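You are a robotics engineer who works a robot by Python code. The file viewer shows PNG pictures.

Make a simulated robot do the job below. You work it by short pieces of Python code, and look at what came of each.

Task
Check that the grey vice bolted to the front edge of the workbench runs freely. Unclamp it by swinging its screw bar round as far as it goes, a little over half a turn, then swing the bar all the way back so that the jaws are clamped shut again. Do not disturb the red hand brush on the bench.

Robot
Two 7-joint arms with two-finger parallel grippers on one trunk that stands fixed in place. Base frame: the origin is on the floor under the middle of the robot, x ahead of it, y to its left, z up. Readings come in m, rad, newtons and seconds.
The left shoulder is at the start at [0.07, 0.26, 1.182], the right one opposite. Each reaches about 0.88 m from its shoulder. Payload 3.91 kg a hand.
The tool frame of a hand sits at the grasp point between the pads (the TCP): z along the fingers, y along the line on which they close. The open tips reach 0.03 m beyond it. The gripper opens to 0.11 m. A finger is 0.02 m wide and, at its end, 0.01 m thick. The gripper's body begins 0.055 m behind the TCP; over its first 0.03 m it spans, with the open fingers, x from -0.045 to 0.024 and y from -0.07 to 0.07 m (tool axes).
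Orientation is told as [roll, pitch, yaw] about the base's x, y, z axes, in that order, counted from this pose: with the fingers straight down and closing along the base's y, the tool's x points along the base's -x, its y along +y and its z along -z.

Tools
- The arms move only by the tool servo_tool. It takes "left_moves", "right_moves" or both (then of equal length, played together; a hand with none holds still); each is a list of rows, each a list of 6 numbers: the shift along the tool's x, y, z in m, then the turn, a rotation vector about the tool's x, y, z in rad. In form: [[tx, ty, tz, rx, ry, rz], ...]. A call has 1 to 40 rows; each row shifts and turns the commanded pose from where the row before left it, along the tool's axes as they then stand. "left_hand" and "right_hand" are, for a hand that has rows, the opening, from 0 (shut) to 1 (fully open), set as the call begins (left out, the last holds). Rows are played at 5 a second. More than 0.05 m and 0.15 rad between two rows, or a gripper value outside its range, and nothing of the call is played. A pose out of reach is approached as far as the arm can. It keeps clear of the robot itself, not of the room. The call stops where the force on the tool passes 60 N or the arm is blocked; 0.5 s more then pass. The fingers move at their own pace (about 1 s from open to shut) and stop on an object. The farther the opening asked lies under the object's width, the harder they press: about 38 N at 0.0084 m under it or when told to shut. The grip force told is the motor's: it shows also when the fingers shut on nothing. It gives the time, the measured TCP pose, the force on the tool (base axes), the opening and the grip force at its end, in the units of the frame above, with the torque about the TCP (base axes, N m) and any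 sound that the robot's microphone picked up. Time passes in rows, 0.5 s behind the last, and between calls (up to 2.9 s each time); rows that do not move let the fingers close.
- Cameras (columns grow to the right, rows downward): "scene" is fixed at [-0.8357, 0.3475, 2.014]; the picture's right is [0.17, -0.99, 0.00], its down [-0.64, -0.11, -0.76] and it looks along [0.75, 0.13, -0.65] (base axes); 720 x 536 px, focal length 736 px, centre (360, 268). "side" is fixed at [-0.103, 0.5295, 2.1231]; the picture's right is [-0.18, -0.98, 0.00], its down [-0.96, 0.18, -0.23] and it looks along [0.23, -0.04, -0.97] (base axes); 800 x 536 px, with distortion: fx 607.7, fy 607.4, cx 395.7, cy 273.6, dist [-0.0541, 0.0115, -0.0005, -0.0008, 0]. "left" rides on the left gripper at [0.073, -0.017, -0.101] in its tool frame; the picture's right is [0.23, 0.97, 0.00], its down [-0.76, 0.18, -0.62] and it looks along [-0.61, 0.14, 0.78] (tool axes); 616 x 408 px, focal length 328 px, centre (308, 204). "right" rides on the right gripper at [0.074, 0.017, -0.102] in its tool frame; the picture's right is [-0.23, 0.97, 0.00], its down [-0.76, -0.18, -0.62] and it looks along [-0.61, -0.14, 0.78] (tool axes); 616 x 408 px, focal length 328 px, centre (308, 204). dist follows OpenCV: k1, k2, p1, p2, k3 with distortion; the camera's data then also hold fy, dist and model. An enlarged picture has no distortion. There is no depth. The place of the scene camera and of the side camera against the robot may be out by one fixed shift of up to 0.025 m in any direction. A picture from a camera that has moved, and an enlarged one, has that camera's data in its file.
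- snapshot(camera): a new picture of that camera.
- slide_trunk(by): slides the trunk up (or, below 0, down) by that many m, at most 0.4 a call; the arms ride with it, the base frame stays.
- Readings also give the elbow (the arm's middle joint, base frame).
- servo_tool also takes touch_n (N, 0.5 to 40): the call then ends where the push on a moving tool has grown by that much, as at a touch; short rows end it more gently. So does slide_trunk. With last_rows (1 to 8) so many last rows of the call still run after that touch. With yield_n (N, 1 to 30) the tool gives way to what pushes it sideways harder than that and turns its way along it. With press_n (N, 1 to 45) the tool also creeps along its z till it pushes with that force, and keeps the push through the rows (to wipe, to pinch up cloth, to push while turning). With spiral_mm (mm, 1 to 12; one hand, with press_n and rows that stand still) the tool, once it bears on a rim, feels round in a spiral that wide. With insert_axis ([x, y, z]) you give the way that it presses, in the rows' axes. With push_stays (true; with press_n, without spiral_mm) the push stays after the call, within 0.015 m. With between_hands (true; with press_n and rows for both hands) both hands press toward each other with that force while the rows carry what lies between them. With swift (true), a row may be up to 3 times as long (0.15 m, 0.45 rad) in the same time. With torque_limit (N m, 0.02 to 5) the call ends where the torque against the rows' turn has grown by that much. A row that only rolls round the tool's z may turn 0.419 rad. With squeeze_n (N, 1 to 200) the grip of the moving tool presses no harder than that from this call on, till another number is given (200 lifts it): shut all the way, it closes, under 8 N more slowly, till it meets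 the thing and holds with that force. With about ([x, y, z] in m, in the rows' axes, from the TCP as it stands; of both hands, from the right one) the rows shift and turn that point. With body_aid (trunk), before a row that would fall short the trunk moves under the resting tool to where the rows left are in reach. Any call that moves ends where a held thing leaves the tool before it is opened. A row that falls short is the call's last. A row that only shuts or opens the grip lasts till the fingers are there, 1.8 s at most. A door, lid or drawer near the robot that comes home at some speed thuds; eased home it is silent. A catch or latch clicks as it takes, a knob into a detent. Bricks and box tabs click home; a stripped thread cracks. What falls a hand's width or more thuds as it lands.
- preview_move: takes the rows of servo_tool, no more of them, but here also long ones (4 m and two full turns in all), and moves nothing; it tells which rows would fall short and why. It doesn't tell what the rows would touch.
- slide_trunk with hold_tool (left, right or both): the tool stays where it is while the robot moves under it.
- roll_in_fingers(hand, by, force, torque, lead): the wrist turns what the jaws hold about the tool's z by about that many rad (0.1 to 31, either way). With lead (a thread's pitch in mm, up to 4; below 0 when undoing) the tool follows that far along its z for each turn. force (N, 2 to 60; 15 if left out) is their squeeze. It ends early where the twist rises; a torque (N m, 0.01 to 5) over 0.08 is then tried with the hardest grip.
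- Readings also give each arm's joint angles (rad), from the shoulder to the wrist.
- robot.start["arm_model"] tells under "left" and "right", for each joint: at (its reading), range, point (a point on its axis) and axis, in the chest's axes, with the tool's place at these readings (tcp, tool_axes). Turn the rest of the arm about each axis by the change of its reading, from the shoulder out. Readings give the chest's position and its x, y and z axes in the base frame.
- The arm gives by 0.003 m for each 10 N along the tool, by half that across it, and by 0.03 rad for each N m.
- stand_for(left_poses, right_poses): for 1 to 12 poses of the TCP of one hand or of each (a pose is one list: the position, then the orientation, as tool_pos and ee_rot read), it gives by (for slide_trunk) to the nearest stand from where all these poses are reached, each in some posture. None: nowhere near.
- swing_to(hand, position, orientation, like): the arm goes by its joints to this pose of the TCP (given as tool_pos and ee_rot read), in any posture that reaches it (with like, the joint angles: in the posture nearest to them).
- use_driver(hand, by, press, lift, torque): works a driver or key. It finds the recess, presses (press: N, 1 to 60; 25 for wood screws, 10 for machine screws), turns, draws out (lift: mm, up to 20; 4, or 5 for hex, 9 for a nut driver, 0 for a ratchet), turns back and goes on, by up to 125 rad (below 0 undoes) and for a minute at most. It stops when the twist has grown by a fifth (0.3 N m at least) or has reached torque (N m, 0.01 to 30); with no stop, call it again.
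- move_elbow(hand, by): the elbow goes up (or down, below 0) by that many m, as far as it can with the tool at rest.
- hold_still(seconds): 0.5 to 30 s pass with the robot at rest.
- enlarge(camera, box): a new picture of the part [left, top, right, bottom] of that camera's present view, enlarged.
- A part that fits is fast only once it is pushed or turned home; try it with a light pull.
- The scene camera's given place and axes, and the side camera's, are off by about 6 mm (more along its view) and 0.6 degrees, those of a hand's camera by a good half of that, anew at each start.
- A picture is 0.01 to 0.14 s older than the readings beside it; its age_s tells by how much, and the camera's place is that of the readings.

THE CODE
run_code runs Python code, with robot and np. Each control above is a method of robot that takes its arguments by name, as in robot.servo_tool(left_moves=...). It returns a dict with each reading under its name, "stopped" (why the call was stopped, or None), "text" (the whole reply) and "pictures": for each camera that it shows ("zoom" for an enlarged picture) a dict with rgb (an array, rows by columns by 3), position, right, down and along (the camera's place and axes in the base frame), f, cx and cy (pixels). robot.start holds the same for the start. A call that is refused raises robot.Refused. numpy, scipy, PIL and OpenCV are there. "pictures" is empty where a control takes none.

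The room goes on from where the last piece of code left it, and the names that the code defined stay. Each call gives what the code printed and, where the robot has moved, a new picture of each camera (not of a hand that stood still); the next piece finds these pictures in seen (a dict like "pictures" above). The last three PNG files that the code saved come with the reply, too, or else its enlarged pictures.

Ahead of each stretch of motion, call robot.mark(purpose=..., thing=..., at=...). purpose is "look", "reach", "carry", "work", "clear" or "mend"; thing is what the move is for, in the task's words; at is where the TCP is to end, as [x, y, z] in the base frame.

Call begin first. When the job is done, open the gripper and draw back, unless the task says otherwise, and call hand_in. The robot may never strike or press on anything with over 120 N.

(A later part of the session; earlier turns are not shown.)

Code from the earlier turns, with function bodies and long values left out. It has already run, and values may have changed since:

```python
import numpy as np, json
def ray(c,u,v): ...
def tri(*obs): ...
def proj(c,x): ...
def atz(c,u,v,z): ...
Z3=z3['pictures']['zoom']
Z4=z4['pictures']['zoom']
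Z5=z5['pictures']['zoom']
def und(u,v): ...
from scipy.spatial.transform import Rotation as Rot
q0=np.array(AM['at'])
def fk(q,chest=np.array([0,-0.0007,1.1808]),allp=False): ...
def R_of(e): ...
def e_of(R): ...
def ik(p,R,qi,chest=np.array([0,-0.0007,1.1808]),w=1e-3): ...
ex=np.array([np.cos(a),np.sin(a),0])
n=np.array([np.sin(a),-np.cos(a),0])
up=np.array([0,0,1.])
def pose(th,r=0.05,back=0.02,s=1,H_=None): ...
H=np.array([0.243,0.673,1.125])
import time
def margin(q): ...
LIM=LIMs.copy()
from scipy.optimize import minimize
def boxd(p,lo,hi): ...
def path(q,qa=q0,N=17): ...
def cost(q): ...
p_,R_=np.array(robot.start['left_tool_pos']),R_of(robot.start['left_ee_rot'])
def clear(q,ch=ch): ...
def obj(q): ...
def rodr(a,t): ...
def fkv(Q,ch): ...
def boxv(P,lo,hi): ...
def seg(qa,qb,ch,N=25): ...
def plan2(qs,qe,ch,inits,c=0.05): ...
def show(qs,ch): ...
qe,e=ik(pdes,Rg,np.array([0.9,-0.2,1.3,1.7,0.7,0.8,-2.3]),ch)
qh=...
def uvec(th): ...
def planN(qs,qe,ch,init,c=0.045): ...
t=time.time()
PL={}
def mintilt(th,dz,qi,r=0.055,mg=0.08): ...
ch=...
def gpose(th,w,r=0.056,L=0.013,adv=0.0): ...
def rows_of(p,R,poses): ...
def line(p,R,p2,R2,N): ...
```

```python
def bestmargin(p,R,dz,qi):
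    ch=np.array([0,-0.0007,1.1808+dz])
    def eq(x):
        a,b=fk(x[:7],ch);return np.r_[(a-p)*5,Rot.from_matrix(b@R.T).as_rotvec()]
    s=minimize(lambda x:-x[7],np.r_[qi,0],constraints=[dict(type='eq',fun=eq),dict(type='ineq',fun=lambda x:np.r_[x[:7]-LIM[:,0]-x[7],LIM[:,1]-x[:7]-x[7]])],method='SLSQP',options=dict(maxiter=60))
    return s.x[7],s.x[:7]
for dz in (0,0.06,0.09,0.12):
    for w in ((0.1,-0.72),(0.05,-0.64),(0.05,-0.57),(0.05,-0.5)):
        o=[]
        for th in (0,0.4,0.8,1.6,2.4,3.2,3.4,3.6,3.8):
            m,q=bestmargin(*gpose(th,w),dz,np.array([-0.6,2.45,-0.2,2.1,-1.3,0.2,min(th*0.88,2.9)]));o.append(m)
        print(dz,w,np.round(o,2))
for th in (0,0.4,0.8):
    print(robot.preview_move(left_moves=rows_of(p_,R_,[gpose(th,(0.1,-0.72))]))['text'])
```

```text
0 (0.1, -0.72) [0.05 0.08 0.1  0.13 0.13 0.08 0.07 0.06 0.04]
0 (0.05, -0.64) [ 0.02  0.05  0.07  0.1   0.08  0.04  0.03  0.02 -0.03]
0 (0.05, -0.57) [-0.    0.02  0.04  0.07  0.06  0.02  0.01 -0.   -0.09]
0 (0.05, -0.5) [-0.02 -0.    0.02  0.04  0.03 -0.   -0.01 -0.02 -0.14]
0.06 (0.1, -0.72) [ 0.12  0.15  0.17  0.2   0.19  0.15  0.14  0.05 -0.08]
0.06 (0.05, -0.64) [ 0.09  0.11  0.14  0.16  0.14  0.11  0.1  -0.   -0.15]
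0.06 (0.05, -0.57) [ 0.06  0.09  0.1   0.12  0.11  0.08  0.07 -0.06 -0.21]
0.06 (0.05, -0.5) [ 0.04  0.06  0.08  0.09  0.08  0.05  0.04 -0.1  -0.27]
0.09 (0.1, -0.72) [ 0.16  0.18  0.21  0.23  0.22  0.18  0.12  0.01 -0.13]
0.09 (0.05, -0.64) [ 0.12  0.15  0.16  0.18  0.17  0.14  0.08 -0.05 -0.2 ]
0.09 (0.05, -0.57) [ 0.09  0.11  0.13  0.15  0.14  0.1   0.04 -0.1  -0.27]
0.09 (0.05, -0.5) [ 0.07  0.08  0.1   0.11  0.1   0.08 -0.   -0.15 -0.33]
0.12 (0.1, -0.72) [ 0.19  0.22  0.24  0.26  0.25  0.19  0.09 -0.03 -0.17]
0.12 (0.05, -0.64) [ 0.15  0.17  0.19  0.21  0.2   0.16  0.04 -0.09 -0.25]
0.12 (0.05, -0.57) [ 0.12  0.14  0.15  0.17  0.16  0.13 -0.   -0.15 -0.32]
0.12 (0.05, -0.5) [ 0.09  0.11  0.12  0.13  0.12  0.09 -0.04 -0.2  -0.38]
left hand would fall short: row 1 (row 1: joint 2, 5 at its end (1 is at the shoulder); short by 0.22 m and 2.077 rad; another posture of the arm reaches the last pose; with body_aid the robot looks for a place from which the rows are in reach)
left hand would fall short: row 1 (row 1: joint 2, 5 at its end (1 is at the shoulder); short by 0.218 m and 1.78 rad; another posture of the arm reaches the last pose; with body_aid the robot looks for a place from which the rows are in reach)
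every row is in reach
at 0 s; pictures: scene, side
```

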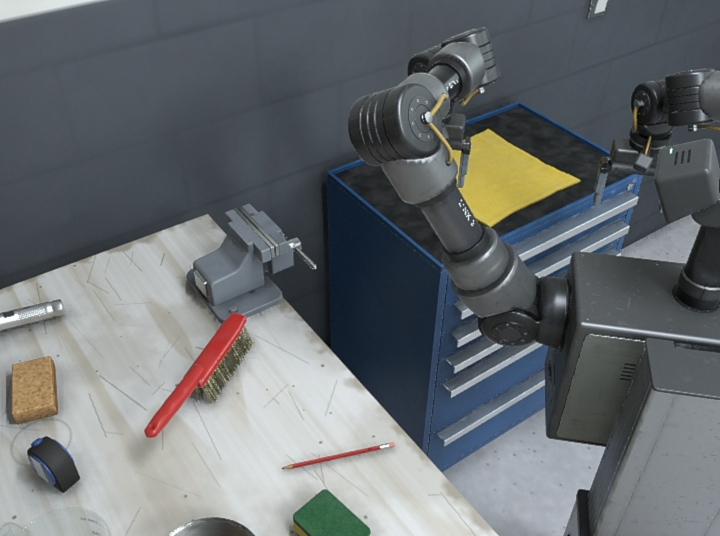

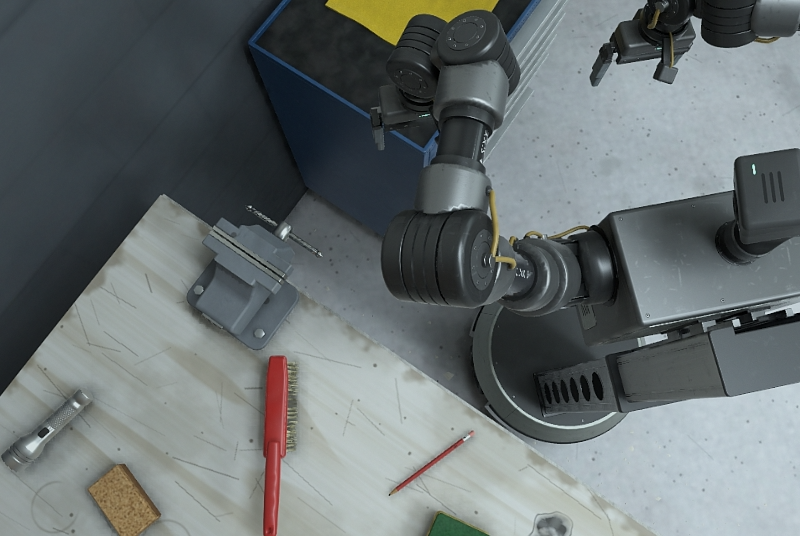

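```python
W=(0.03,-0.57)
pg,Rg=gpose(0,W)
ppre=pg+0.065*n+0.035*up+0.005*ex
robot.mark(purpose='reach',thing='screw bar of the grey vice',at=[float(v) for v in pg])
st=robot.slide_trunk(by=0.09,hold_tool='left')
print(st['text'])
def cur(s):return np.array(s['left_tool_pos']),R_of(s['left_ee_rot'])
def swingtwist(p,R,p2,R2,ts,lag=1.0):
    z1,z2=R[:,2],R2[:,2];ax=np.cross(z1,z2);an=np.arctan2(np.linalg.norm(ax),z1@z2);ax=ax/(np.linalg.norm(ax)+1e-12)
    tw=Rot.from_matrix((Rot.from_rotvec(ax*an).as_matrix()@R).T@R2).as_rotvec()
    return [(p+(p2-p)*t,Rot.from_rotvec(ax*an*t**lag).as_matrix()@R@Rot.from_rotvec(tw*t).as_matrix()) for t in ts]
p_,R_=cur(st);dz=st['chest position'][2]-1.1808
for lag in (1,1.4):
    ps=swingtwist(p_,R_,ppre,Rg,np.linspace(0,1,20)[1:],lag)+[(pg,Rg)]+[gpose(t,W) for t in np.arange(0.2,3.81,0.2)]
    q=np.array(st['left_joint angles']);o=[]
    for p,R in ps:
        m,q=bestmargin(p,R,dz,q);o.append(m)
    print(np.round(o,2))
    print(robot.preview_move(left_moves=rows_of(p_,R_,ps))['text'])
```

```text
time_s: 2.1
left_tool_pos: [0.3087, 0.4283, 1.2788]
left_ee_rot: [-0.001, 0.0, -0.001]
left_force: [-0.1, -0.2, -0.1]
left_wrist_torque: [-0.01, 0.03, 0.01]
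left_opening: 0.1103
left_grasp_force: 0.1
left_joint angles: [0.112, 2.361, 0.286, 2.265, -1.244, 0.829, 2.484]
left_elbow: [0.0668, 0.5206, 1.5453]
right_tool_pos: [0.3834, 0.0481, 1.3099]
right_ee_rot: [0.001, 0.001, 0.001]
right_force: [1.0, 0.0, 0.5]
right_wrist_torque: [0.01, 0.02, 0.0]
right_opening: 0.1102
right_grasp_force: 0.1
right_joint angles: [2.716, -0.113, -2.042, 1.703, -0.681, 1.035, -2.676]
right_elbow: [0.2361, -0.1889, 1.6065]
trunk travel left (down, up): [-0.782, 0.158]
chest position: [0.0006, 0.0012, 1.2711]
chest axes: [[1.0, 0.0, -0.0001], [0.0, 1.0, -0.0001], [0.0001, 0.0001, 1.0]]
[ 0.19  0.17  0.16  0.14  0.13  0.11  0.1   0.09  0.08  0.07  0.06  0.05
  0.04  0.03  0.02  0.02  0.01  0.   -0.    0.09  0.1   0.11  0.12  0.13
  0.14  0.14  0.15  0.15  0.15  0.14  0.14  0.13  0.13  0.12  0.11  0.1
  0.05 -0.09 -0.26]
left hand would fall short: row 19, 38, 39 (row 19: joint 2, 5 at its end (1 is at the shoulder); short by 0.003 m and 0.07 rad; another posture of the arm reaches the last pose; with body_aid the robot looks for a place from which the rows are in reach)
[ 0.21  0.2   0.19  0.18  0.17  0.16  0.15  0.14  0.12  0.11  0.1   0.09
  0.08  0.06  0.05  0.04  0.02  0.01 -0.    0.09  0.1   0.11  0.12  0.13
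  0.14  0.14  0.15  0.15  0.15  0.14  0.14  0.13  0.13  0.12  0.11  0.1
  0.05 -0.09 -0.26]
left hand would fall short: row 19, 38, 39 (row 19: joint 2, 5 at its end (1 is at the shoulder); short by 0.002 m and 0.052 rad; another posture of the arm reaches the last pose; with body_aid the robot looks for a place from which the rows are in reach)
at 2 s; pictures: scene, right, side
```

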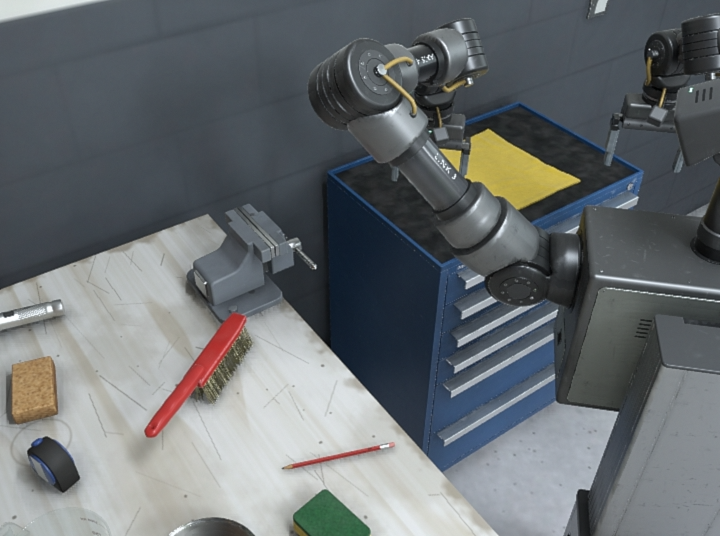

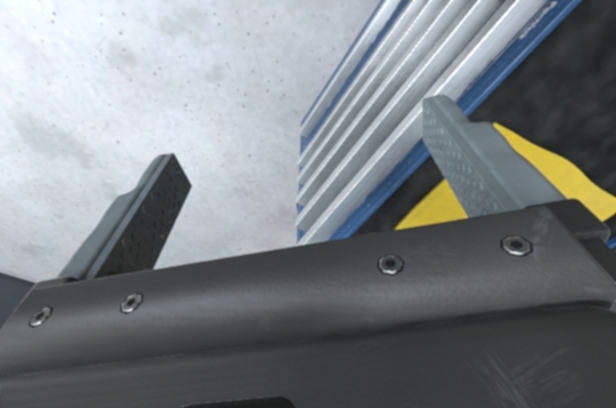

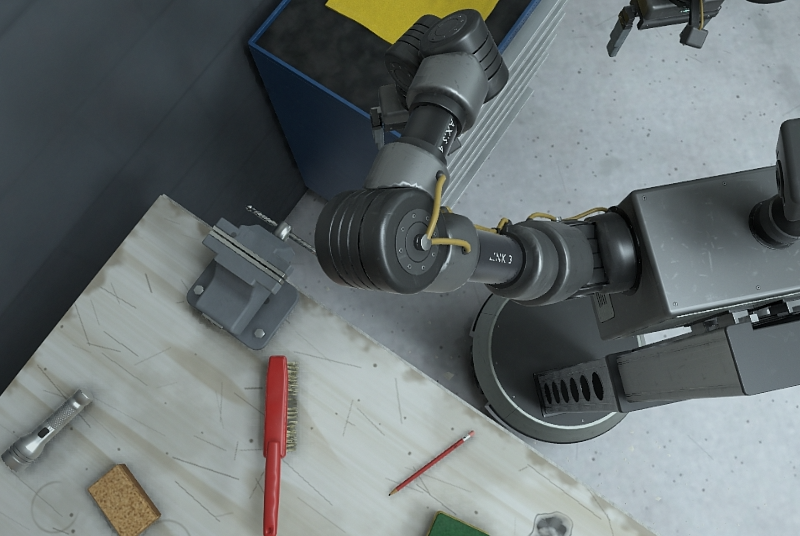

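```python
Rpre=gpose(0,(0.13,-0.68))[1]
ppre=pg+0.06*n+0.045*up+0.008*ex
ts=np.linspace(0,1,23)[1:];ts=0.65*ts+0.35*(0.5-0.5*np.cos(np.pi*ts))
ps=swingtwist(p_,R_,ppre,Rpre,ts,1.2)
rows=rows_of(p_,R_,ps)
print(np.linalg.norm(np.array(rows)[:,3:],axis=1).max())
pv=robot.preview_move(left_moves=rows_of(p_,R_,ps+line(ppre,Rpre,pg,Rg,5)))['text'];print(pv)
if 'every row' in pv:
    st=robot.servo_tool(left_moves=rows,left_hand=0.32)
    print(st['text']);cmd=(ppre,Rpre)
    print(cur(st)[0]-ppre,Rot.from_matrix(cur(st)[1].T@Rpre).as_rotvec())
```

```text
0.1399225515276966
every row is in reach
time_s: 6.9
left_tool_pos: [0.2601, 0.5865, 1.1804]
left_ee_rot: [-0.82, 0.085, -2.458]
left_force: [-0.3, -0.1, -0.2]
left_wrist_torque: [0.01, -0.05, 0.03]
left_opening: 0.0357
left_grasp_force: 0.0
left_joint angles: [-0.419, 2.519, -0.047, 2.295, -1.417, 0.257, -0.019]
left_elbow: [0.2218, 0.4818, 1.5388]
right_tool_pos: [0.3834, 0.0483, 1.3104]
right_ee_rot: [0.001, 0.001, 0.001]
right_force: [0.6, 0.1, 0.1]
right_wrist_torque: [0.01, 0.01, 0.02]
right_opening: 0.1102
right_grasp_force: 0.1
right_joint angles: [2.716, -0.113, -2.042, 1.703, -0.681, 1.035, -2.674]
right_elbow: [0.2381, -0.1892, 1.6067]
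left joints allow a turn about the tool's z of: [2.967, -2.967]
trunk travel left (down, up): [-0.782, 0.158]
chest position: [0.0006, 0.0013, 1.2716]
chest axes: [[1.0, 0.0, -0.0001], [0.0, 1.0, -0.0003], [0.0001, 0.0003, 1.0]]
[-0.0003  0.0002  0.0007] [-0.0007  0.0031 -0.0029]
at 7 s; pictures: scene, left, side
```

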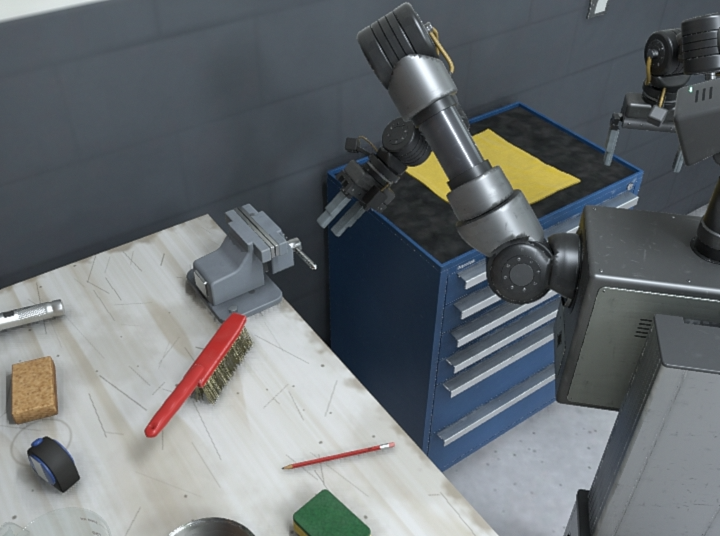

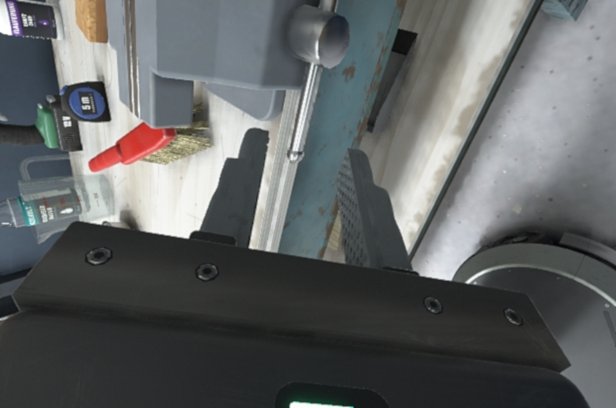

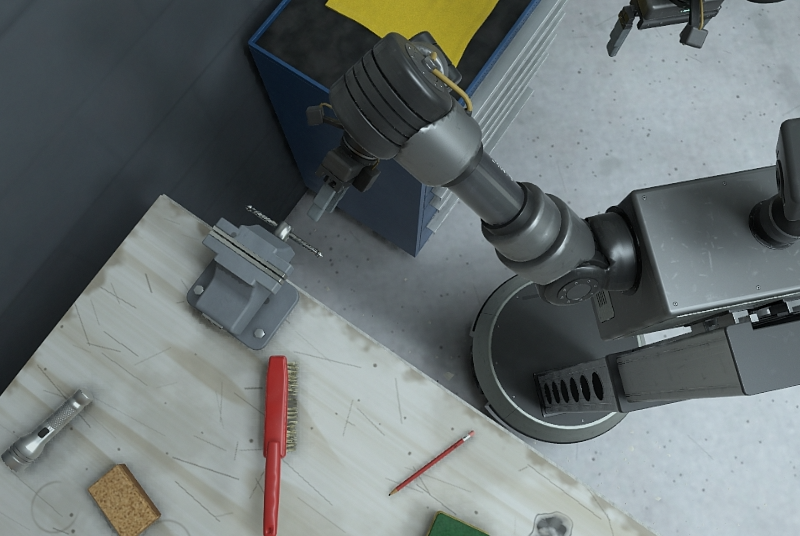

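```python
L1=seen['left']
A1=robot.enlarge(camera='left',box=[200,0,420,200])['pictures']['zoom']
A2=robot.enlarge(camera='side',box=[235,170,365,270])['pictures']['zoom']
A3=robot.enlarge(camera='scene',box=[270,185,380,280])['pictures']['zoom']
p_,R_=cur(st)
for nm,c in (('left',A1),('side',A2),('scene',A3)):
    print(nm)
    for y in (-0.0279,-0.0179,0.0179,0.0279):
        print('  y',y,[proj(c,p_+R_@[x,y,0.03]).round(0) for x in (-0.01,0.01)])
    print('  ball',proj(c,H-0.074*ex).round(0),'hubface',proj(c,H+0.013*n).round(0))
```

```text
left
  y -0.0279 [array([176., 328.]), array([187., 248.])]
  y -0.0179 [array([220., 337.]), array([234., 258.])]
  y 0.0179 [array([370., 366.]), array([396., 293.])]
  y 0.0279 [array([410., 374.]), array([439., 302.])]
  ball [249. 317.] hubface [334.  76.]
side
  y -0.0279 [array([449., 287.]), array([400., 245.])]
  y -0.0179 [array([466., 277.]), array([417., 235.])]
  y 0.0179 [array([523., 242.]), array([476., 202.])]
  y 0.0279 [array([539., 233.]), array([492., 193.])]
  ball [462. 452.] hubface [301. 293.]
scene
  y -0.0279 [array([312., 265.]), array([284., 229.])]
  y -0.0179 [array([330., 275.]), array([303., 240.])]
  y 0.0179 [array([394., 311.]), array([367., 276.])]
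  y 0.0279 [array([411., 321.]), array([384., 286.])]
  ball [268. 458.] hubface [187. 331.]
at 7 s; pictures: 028_zoom.png, 029_zoom.png, 030_zoom.png
```

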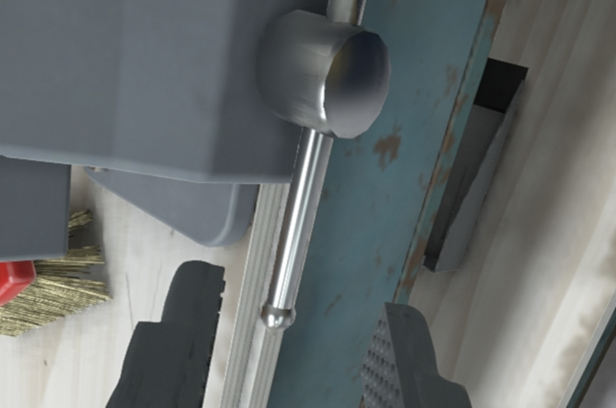

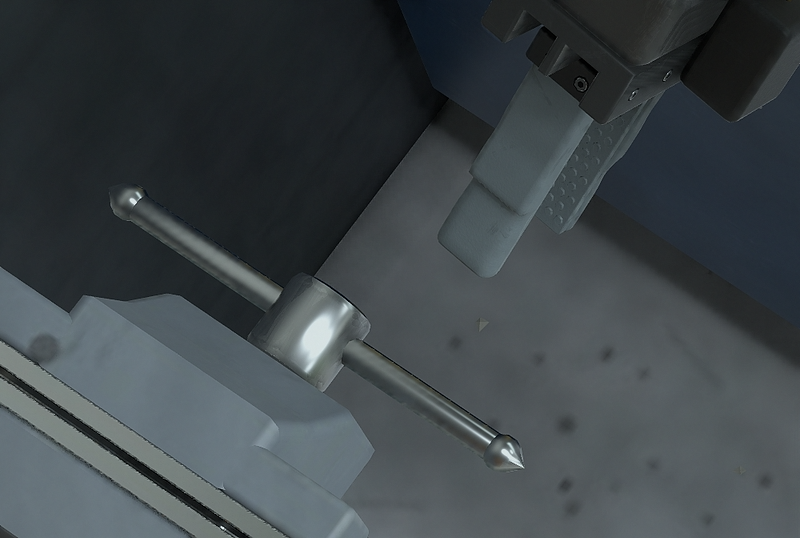

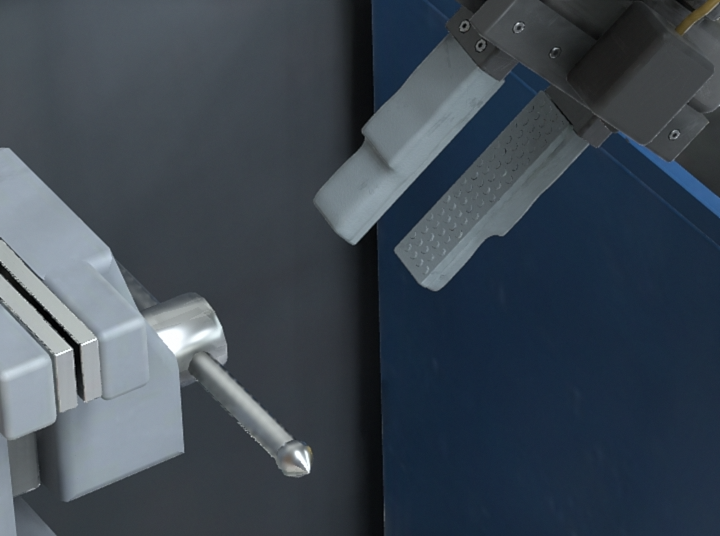

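```python
def corr(c,du,dv,x):
    c=dict(c);z=(x-c['position'])@c['along'];sh=-(c['right']*du+c['down']*dv)*z/c['f'];c['position']=c['position']+sh;return c,sh
tip=p_+0.03*R_[:,2]
B1,s1=corr(A1,-9.5,8.5,tip);B2,s2=corr(A2,35.5,-6.5,tip);B3,s3=corr(A3,26,-27,tip)
s1t=R_.T@s1
print(s1,s2,s3)
loc=lambda x:np.round([(x-H)@k for k in (ex,n,up)],4)
for nm,o in [('ball',[(B1,278,316),(B2,504,453),(B3,295,458)]),('bar at hub',[(B1,318,131),(B2,352,354),(B3,199,360)]),('body corner top',[(B1,209,181),(B2,374,447),(B3,178,357)])]:
    x,e=tri(*o);print(nm,loc(x),e,'fixed only',loc(tri(*o[1:])[0]))
C5=dict(Z5);C5['position']=C5['position']+R_of(robot.start['left_ee_rot'])@s1t
x,e=tri((B1,358,85),(C5,585,193));print('hub face, hand cam twice',loc(x),e)
x,e=tri((B1,358,85),(C5,585,193),(B2,338,302),(B3,207,330));print('hub face',loc(x),e)
ball=tri((B1,278,316),(B2,504,453),(B3,295,458))[0]
def onplane(c,u,v,x0):
    p,d=ray(c,u,v);return p+d*((x0-p)@n)/(d@n)
print('far ball by plane',loc(onplane(B2,127,202,ball)),[loc(atz(B2,127,202,ball[2]+k)) for k in (0,0.005)])
print('bar beyond hub',loc(onplane(B1,345,10,ball)),'bar near',loc(onplane(B1,316,140,ball)),loc(onplane(B1,282,300,ball)))
a_=atz(B2,0,372,1.205);b_=atz(B2,222,538,1.205);print('jaw yaw',np.degrees(np.arctan2(*(a_-b_)[1::-1])))
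print('bar dia',np.linalg.norm(atz(B2,430,385,1.12)-atz(B2,414,411,1.12)))
print('body edge',[loc(onplane(B1,u,v,ball-0.02*n)) for u,v in ((209,181),(290,181))])
```

```text
[ 0.0018  0.0011 -0.0019] [ 0.0001  0.0112 -0.0005] [-0.0073  0.0076 -0.0069]
ball [-0.0729  0.0012 -0.0139] [0.0004, 0.0008, 0.0009] fixed only [-0.0738  0.0006 -0.0124]
bar at hub [-0.0131  0.0005 -0.0124] [0.0017, 0.0011, 0.0021] fixed only [-0.0151 -0.0013 -0.0081]
body corner top [-0.0376 -0.0209  0.0089] [0.0041, 0.0075, 0.0065] fixed only [-0.05   -0.0272  0.028 ]
hub face, hand cam twice [ 0.0005  0.0177 -0.0113] [0.0029, 0.0029]
hub face [ 0.0022  0.0135 -0.0149] [0.0023, 0.0046, 0.0019, 0.0024]
far ball by plane [ 0.0838  0.0012 -0.0265] [array([ 0.0786, -0.0006, -0.0139]), array([ 0.0765, -0.0014, -0.0089])]
bar beyond hub [ 0.017   0.0012 -0.014 ] bar near [-0.0164  0.0012 -0.0139] [-0.0672  0.0012 -0.0147]
jaw yaw 42.86688955083143
bar dia 0.009921610623611318
body edge [array([-0.0347, -0.0188,  0.0067]), array([-0.0343, -0.0188, -0.0277])]
at 7 s; pictures: none, as the robot has not moved
```

```python
H=H+0.0018*ex+0.001*n-0.0135*up
a=np.radians(44.1);ex=np.array([np.cos(a),np.sin(a),0]);n=np.array([np.sin(a),-np.cos(a),0])
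W=(0.02,-0.55);LL=0.014
pg,Rg=gpose(0,W,L=LL)
p0,R0=cmd;pc=pg-0.045*Rg[:,2]
ts=np.array([0.14,0.3,0.46,0.6,0.73,0.84,0.93,1.0]);rv=Rot.from_matrix(R0.T@Rg).as_rotvec()
ps=[((1-t)**2*p0+2*t*(1-t)*pc+t*t*pg,R0@Rot.from_rotvec(rv*t).as_matrix()) for t in ts]
print(robot.preview_move(left_moves=rows_of(p0,R0,ps+[gpose(t,W,L=LL) for t in np.arange(0.2,3.61,0.2)]))['text'])
pv=robot.preview_move(left_moves=rows_of(p0,R0,ps))['text'];print(pv)
def report(s):
    p,R=cur(s);F=np.array(s['left_force']);g=p+(0.03-LL)*R[:,2]-H
    th=np.arctan2(-g[2],-g@ex);th=th if th>-1 else th+2*np.pi
    u=uvec(np.pi+th);t=uvec(1.5*np.pi+th)
    print('stopped',s['stopped'],'| th',round(th,3),'r',round(g@u,4),'n',round(g@n,4),'| F tan,rad,ax',np.round([F@t,F@u,F@n],1),'T',s['left_wrist_torque'],'open',s['left_opening'],'grip',s['left_grasp_force'],'\n q',s['left_joint angles'],'chest',s['chest position'])
    for l in s['text'].split('\n'):
        if not l.startswith(('left_','right_','chest','trunk')):print('  ',l)
    return th
if 'every row' in pv:
    robot.mark(purpose='reach',thing='screw bar of the grey vice',at=[float(v) for v in pg])
    st=robot.servo_tool(left_moves=rows_of(p0,R0,ps),left_hand=0.26,touch_n=8)
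    report(st);cmd=(pg,Rg)
    print(cur(st)[0]-pg,Rot.from_matrix(cur(st)[1].T@Rg).as_rotvec())
    robot.enlarge(camera='side',box=[215,185,365,285]);robot.enlarge(camera='scene',box=[235,195,365,305])
```

```text
left hand would fall short: row 26 (row 26: joint 5, 7 at its end (1 is at the shoulder); short by 0.008 m and 0.14 rad; another posture of the arm reaches the last pose; with body_aid the robot looks for a place from which the rows are in reach)
every row is in reach
stopped None | th -0.0 r 0.0558 n -0.0006 | F tan,rad,ax [ 0.3  0.4 -0.3] T [-0.05, 0.0, 0.0] open 0.0286 grip 0.0 
 q [-0.667, 2.47, -0.185, 2.241, -1.367, 0.136, 0.047] chest [-0.0001, 0.0007, 1.2705]
   time_s: 10.8
   left joints allow a turn about the tool's z of: [2.967, -2.967]
[-0.0002  0.0005  0.    ] [-0.0006  0.003   0.002 ]
at 11 s; pictures: scene, left, side, 034_zoom.png, 035_zoom.png
```

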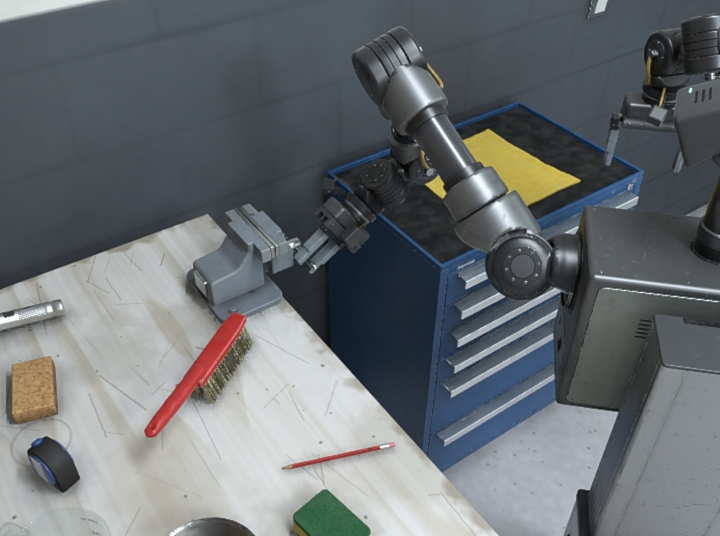

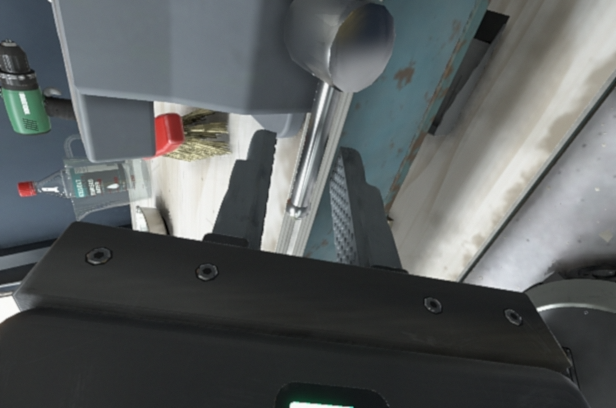

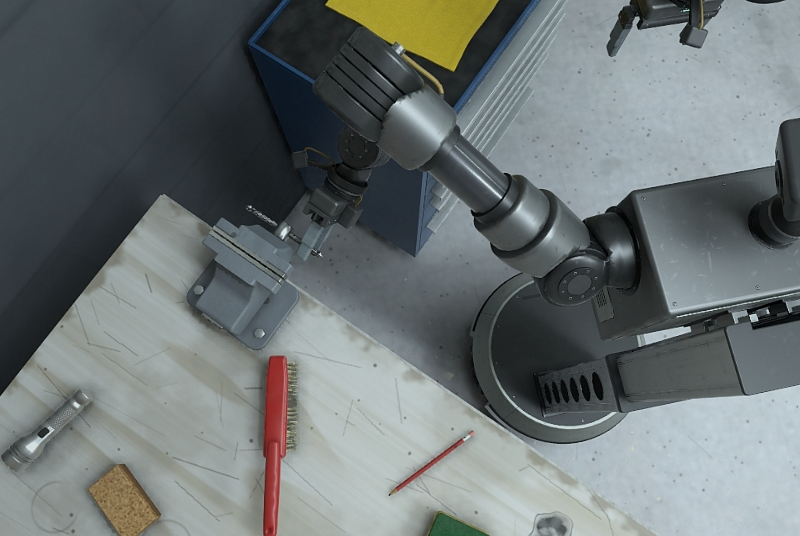

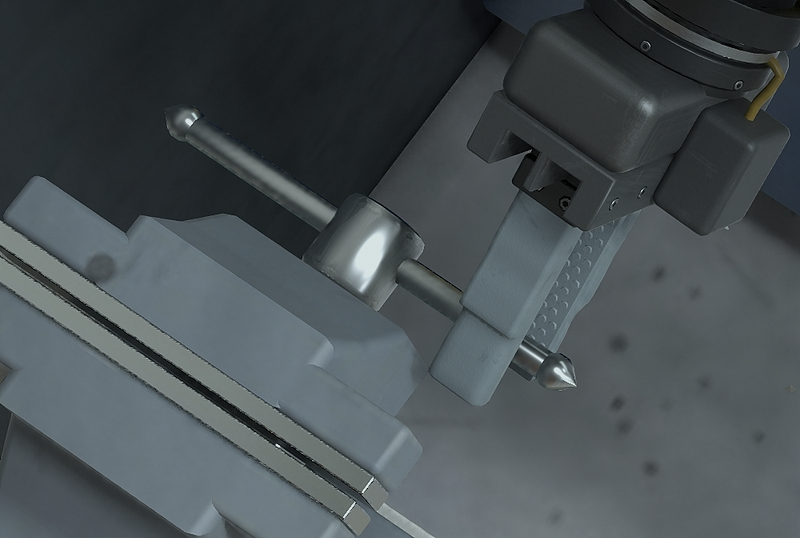

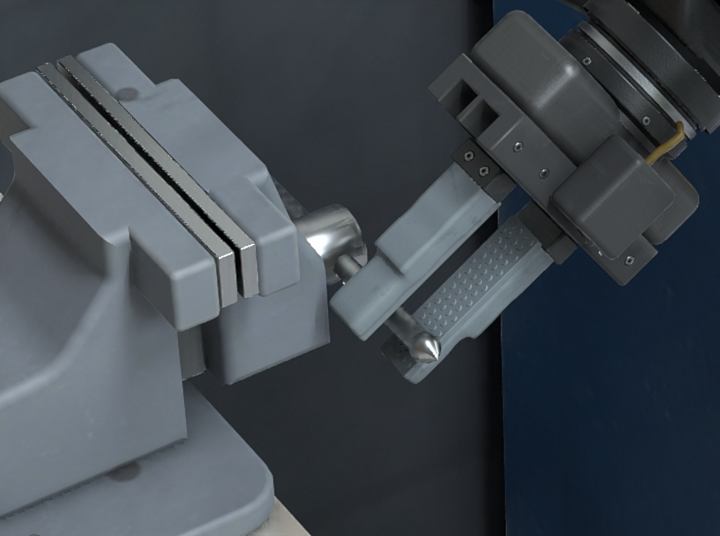

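```python
L2=seen['left'];S2=seen['side'];C2=seen['scene']
robot.mark(purpose='work',thing='screw bar of the grey vice',at=[float(v) for v in gpose(3.4,W,L=LL)[0]])
st=robot.servo_tool(left_moves=[[0]*6],left_hand=0.07)
report(st)
if np.linalg.norm(st['left_force'])<15 and st['left_opening']>0.007:
    ps=[gpose(t,W,L=LL) for t in (0.05,0.12,0.2,0.3,0.4,0.5)]
    st=robot.servo_tool(left_moves=rows_of(*cmd,ps),touch_n=28)
    th=report(st);cmd=ps[-1] if not st['stopped'] else cur(st)
robot.enlarge(camera='side',box=[215,185,365,285]);robot.enlarge(camera='scene',box=[235,195,365,305])
```

```text
stopped None | th 0.01 r 0.055 n 0.0014 | F tan,rad,ax [ 0.8 -0.   1.6] T [-0.09, 0.08, 0.0] open 0.0098 grip 9.3 
 q [-0.668, 2.47, -0.185, 2.239, -1.365, 0.136, 0.044] chest [0.0001, 0.0005, 1.2704]
   time_s: 11.6
   left joints allow a turn about the tool's z of: [2.967, -2.967]
stopped stopped in row 5 (left hand): the force on the tool changed by as much as was asked; the commanded pose now lies on the row's line, as far along as the tool got | th 0.029 r 0.0537 n 0.0002 | F tan,rad,ax [0.1 2.7 2.2] T [-0.27, 0.21, -0.18] open 0.0123 grip 19.9 
 q [-0.693, 2.471, -0.176, 2.232, -1.374, 0.133, 0.197] chest [-0.0, -0.0015, 1.2701]
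   time_s: 13.0
   left joints allow a turn about the tool's z of: [3.142, -2.793]
   stopped in row 5 (left hand): the force on the tool changed by as much as was asked; the commanded pose now lies on the row's line, as far along as the tool got
at 13 s; pictures: scene, left, side, 039_zoom.png, 040_zoom.png
```

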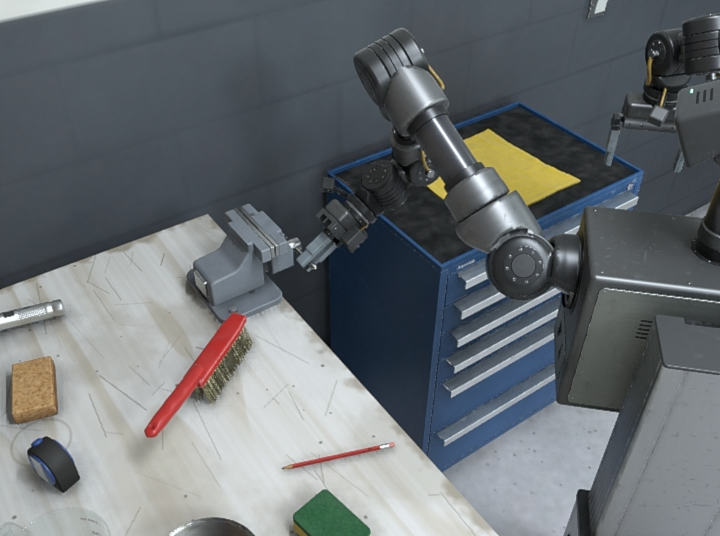

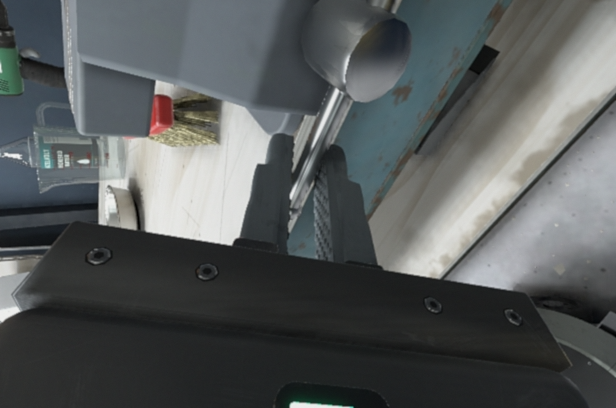

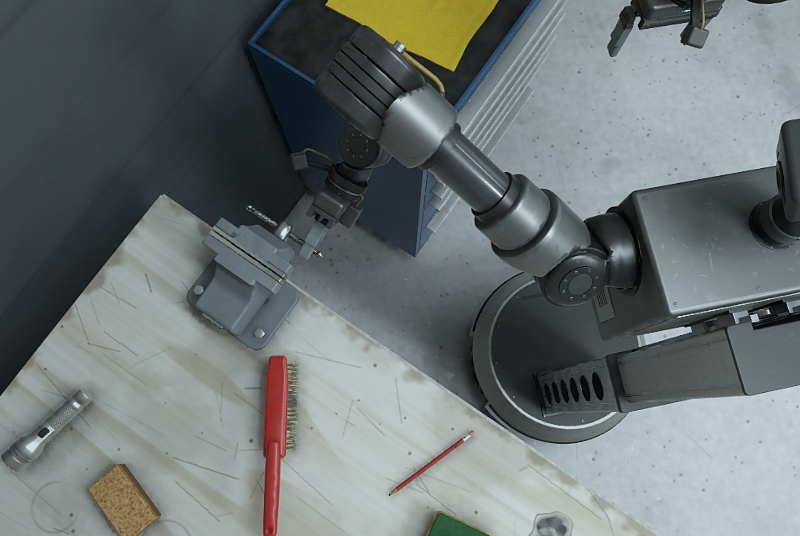

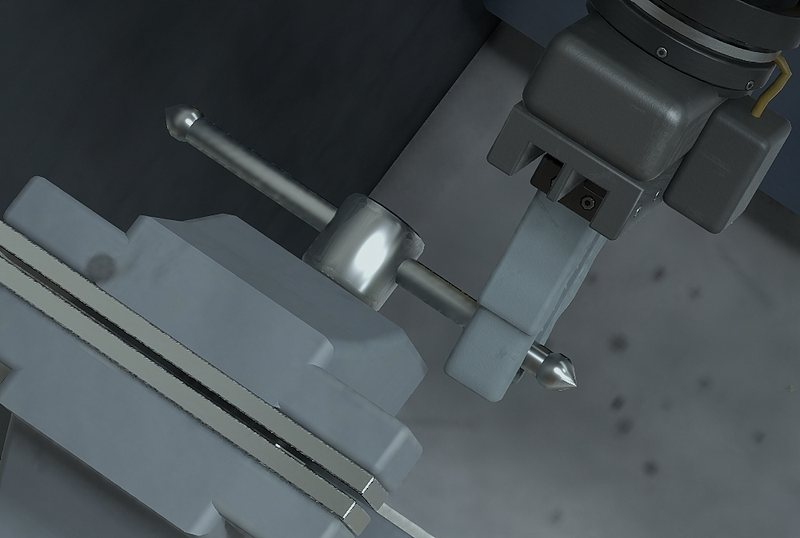

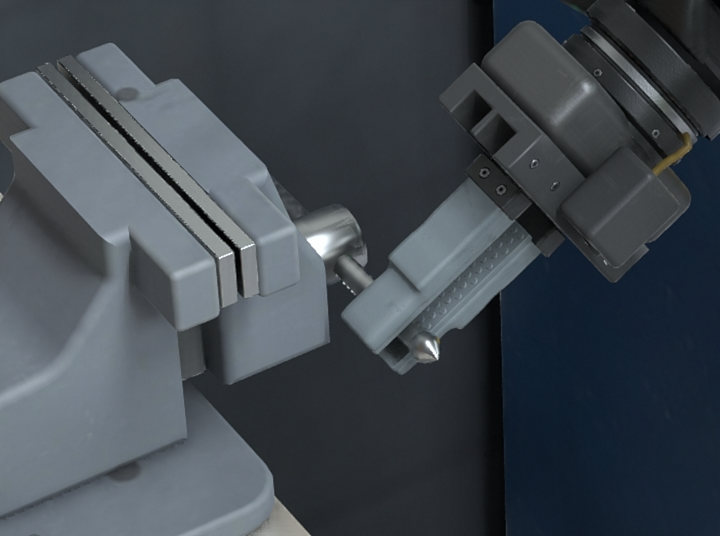

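```python
W2=(0.02,-0.57)
ps=[gpose(-0.02,W,r=0.055,L=LL),gpose(-0.1,W,L=LL),gpose(-0.18,(0.02,-0.56),L=0.0135),gpose(-0.26,W2,L=0.013),gpose(-0.34,W2,L=0.013)]
pv=robot.preview_move(left_moves=rows_of(*cmd,ps))['text'];print(pv)
if 'every row' in pv:
    robot.mark(purpose='work',thing='screw bar of the grey vice',at=[float(v) for v in gpose(-3.4,W,L=LL)[0]])
    st=robot.servo_tool(left_moves=rows_of(*cmd,ps),touch_n=18)
    th=report(st);print(cur(st)[0]-ps[-1][0],Rot.from_matrix(cur(st)[1].T@ps[-1][1]).as_rotvec())
robot.enlarge(camera='side',box=[215,185,365,285]);robot.enlarge(camera='scene',box=[235,195,365,305])
```

```text
every row is in reach
Traceback (most recent call last):
  File "code21", line 7, in <module>
    st=robot.servo_tool(left_moves=rows_of(*cmd,ps),touch_n=18)
Refused: row 1 steps farther than a row can; nothing moved
at 13 s; pictures: scene, side
```

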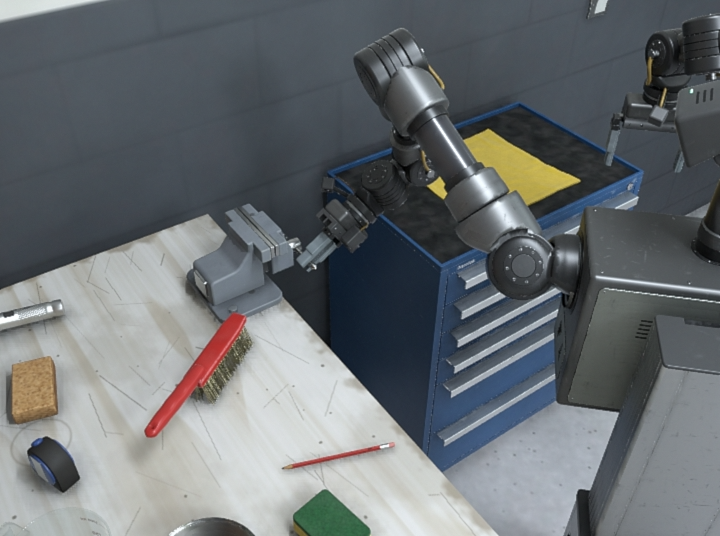

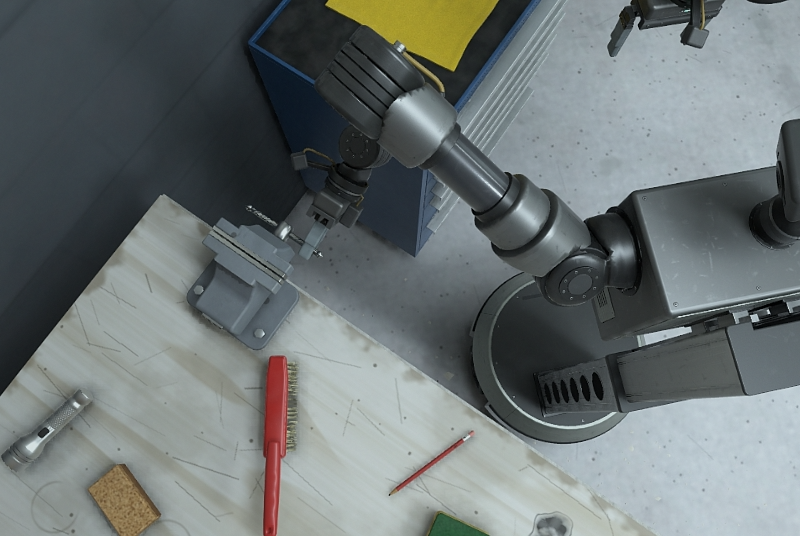

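```python
def dense(p,R,poses,mx=0.14):
    out=[]
    for p2,R2 in poses:
        N=max(1,int(np.ceil(max(np.linalg.norm(Rot.from_matrix(R.T@R2).as_rotvec())/mx,np.linalg.norm(p2-p)/0.045))))
        out+=line(p,R,p2,R2,N);p,R=p2,R2
    return out
st=robot.servo_tool(left_moves=rows_of(*cmd,dense(*cmd,ps)),touch_n=18)
th=report(st);print(cur(st)[0]-ps[-1][0],Rot.from_matrix(cur(st)[1].T@ps[-1][1]).as_rotvec())
robot.enlarge(camera='side',box=[215,185,365,285]);robot.enlarge(camera='scene',box=[235,195,365,305])
```

```text
stopped None | th -0.336 r 0.0541 n 0.0008 | F tan,rad,ax [ 2.4 -3.7  2.4] T [-0.13, -0.04, -0.15] open 0.0097 grip 9.6 
 q [-0.585, 2.477, -0.209, 2.241, -1.374, 0.154, -0.288] chest [-0.0001, 0.0007, 1.2707]
   time_s: 14.7
   left joints allow a turn about the tool's z of: [2.618, -3.142]
[ 0.0012  0.0013 -0.0014] [ 0.0013 -0.005   0.01  ]
at 15 s; pictures: scene, left, side, 046_zoom.png, 047_zoom.png
```

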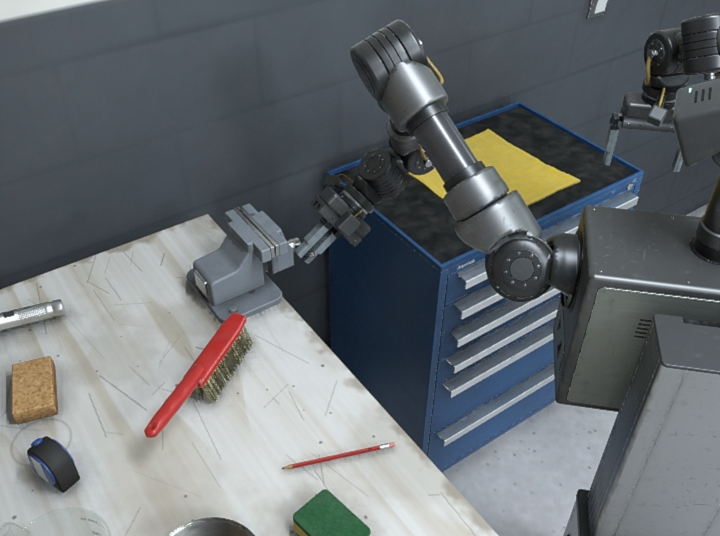

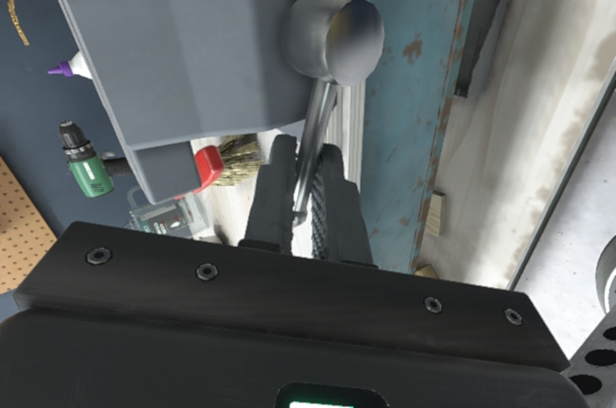

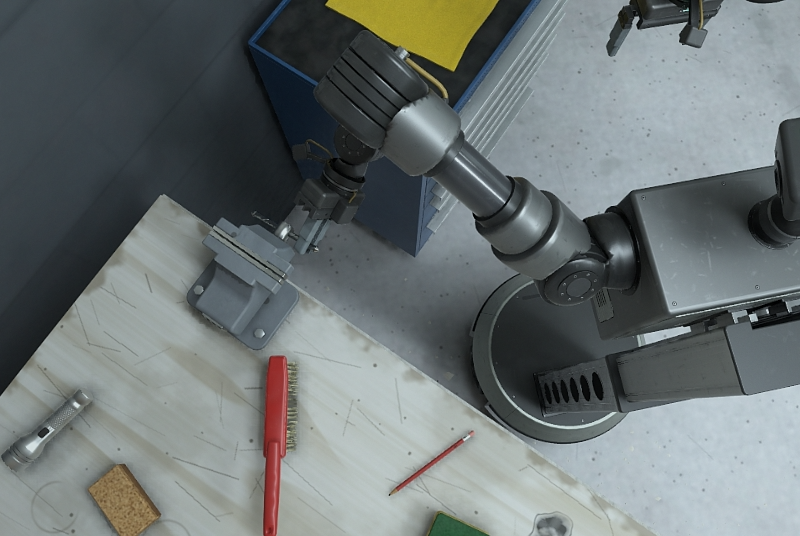

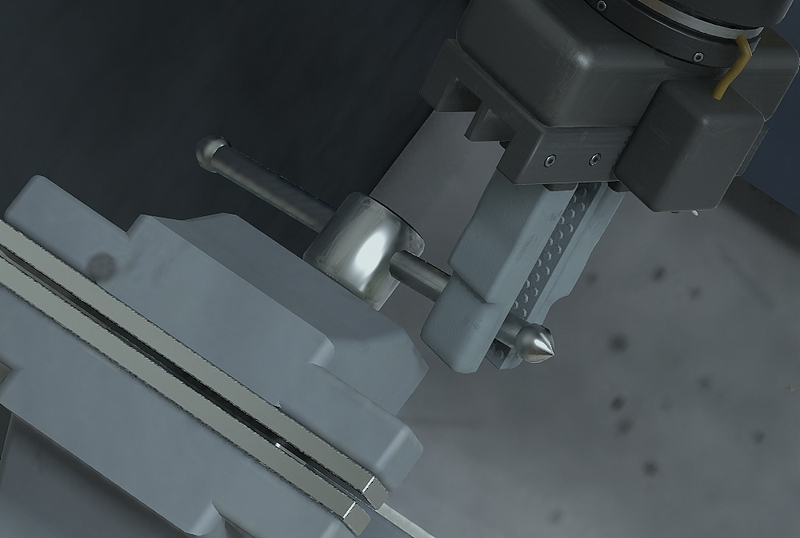

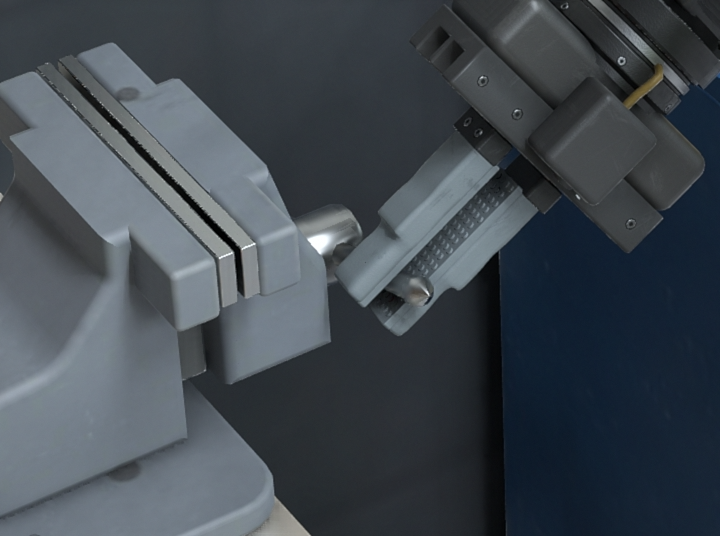

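```python
cmd=ps[-1]
qi=np.array(st['left_joint angles'])
for th in (-0.4,-0.8,-1.2,-1.6,-2.0,-2.4,-2.8,-3.0,-3.2,-3.4,-3.6,-3.8):
    q,e,ch=mintilt(np.pi+th,0.09,qi,r=0.056,mg=0.07);qi=q;p,R,pp=fk(q,ch,True);d=R[:,2];u=uvec(np.pi+th);tt=uvec(1.5*np.pi+th)
    print('  ',th,'tilt',np.degrees(np.arccos(-d@n)).round(1),'w',np.round([d@ex,d[2]],2),'pivot',np.degrees(np.arcsin(d@u)).round(0),'roll',np.degrees(np.arctan2(d@tt,-d@n)).round(0),q.round(2),round(e,4),pp[3].round(2))
for w in ((0.05,-0.57),(0.05,-0.62),(-0.15,-0.55),(-0.3,-0.55),(-0.4,-0.55),(-0.5,-0.55)):
    o=[]
    for th in (-0.4,-0.8,-1.2,-1.6,-2.0,-2.4,-2.8,-3.0,-3.2,-3.4,-3.6):
        m,q=bestmargin(*gpose(th,w),0.09,np.array([-0.6,2.45,-0.2,2.1,-1.3,0.2,max(th,-2.9)]));o.append(m)
    print(w,np.round(o,2))
```

```text
-0.4 tilt 26.0 w [-0.02 -0.44] pivot -9.0 roll 25.0 [-0.75  2.54 -0.2   2.18 -1.4   0.21 -0.34] 0.0 [0.3  0.48 1.48]
   -0.8 tilt 28.9 w [ 0.02 -0.48] pivot -21.0 roll 20.0 [-0.65  2.54 -0.23  2.17 -1.4   0.19 -0.8 ] 0.0 [0.28 0.48 1.5 ]
   -1.2 tilt 30.5 w [ 0.06 -0.5 ] pivot -29.0 roll 8.0 [-0.6   2.54 -0.24  2.13 -1.4   0.16 -1.31] 0.0 [0.27 0.48 1.51]
   -1.6 tilt 30.3 w [ 0.09 -0.5 ] pivot -30.0 roll -7.0 [-0.61  2.54 -0.25  2.07 -1.4   0.13 -1.85] 0.0 [0.27 0.48 1.51]
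   -2.0 tilt 28.7 w [ 0.11 -0.47] pivot -22.0 roll -18.0 [-0.68  2.54 -0.24  1.98 -1.4   0.12 -2.32] 0.0 [0.29 0.48 1.49]
   -2.4 tilt 26.2 w [ 0.11 -0.43] pivot -12.0 roll -23.0 [-0.77  2.54 -0.22  1.9  -1.4   0.11 -2.72] 0.0 [0.31 0.48 1.47]
   -2.8 tilt 26.4 w [ 0.27 -0.35] pivot 8.0 roll -25.0 [-0.86  2.54 -0.21  1.98 -1.4  -0.09 -2.93] 0.0 [0.32 0.48 1.45]
   -3.0 tilt 34.1 w [ 0.47 -0.31] pivot 25.0 roll -24.0 [-0.91  2.54 -0.23  2.12 -1.4  -0.35 -2.93] 0.0 [0.33 0.48 1.44]
   -3.2 tilt 45.6 w [ 0.65 -0.3 ] pivot 42.0 roll -20.0 [-0.97  2.54 -0.3   2.25 -1.4  -0.65 -2.93] 0.0 [0.34 0.48 1.42]
   -3.4 tilt 60.5 w [ 0.81 -0.32] pivot 60.0 roll -12.0 [-1.08  2.54 -0.44  2.34 -1.4  -1.06 -2.93] 0.0 [0.35 0.48 1.39]
   -3.6 tilt 44.0 w [ 0.62 -0.31] pivot 44.0 roll 0.0 [-1.05  2.54 -0.26  2.22 -1.4  -0.62 -0.28] 0.0 [0.35 0.48 1.4 ]
   -3.8 tilt 20.1 w [ 0.09 -0.33] pivot 16.0 roll -13.0 [-1.08  2.53 -0.13  1.78 -1.4   0.1  -0.77] 0.0 [0.36 0.48 1.39]
(0.05, -0.57) [ 0.09  0.07  0.06  0.06  0.07  0.08 -0.12 -0.21 -0.3  -0.38 -0.45]
(0.05, -0.62) [ 0.11  0.09  0.08  0.08  0.09  0.09 -0.14 -0.22 -0.3  -0.37 -0.45]
(-0.15, -0.55) [ 0.08  0.06  0.04  0.04  0.04  0.05 -0.17 -0.25 -0.31 -0.37 -0.42]
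(-0.3, -0.55) [ 0.08  0.05  0.03  0.02  0.02 -0.01 -0.2  -0.26 -0.3  -0.34 -0.37]
(-0.4, -0.55) [ 0.07  0.05  0.03  0.01  0.01 -0.05 -0.2  -0.24 -0.27 -0.29 -0.31]
(-0.5, -0.55) [ 0.07  0.04  0.02 -0.   -0.01 -0.08 -0.19 -0.21 -0.22 -0.23 -0.24]
at 15 s; pictures: none, as the robot has not moved
```

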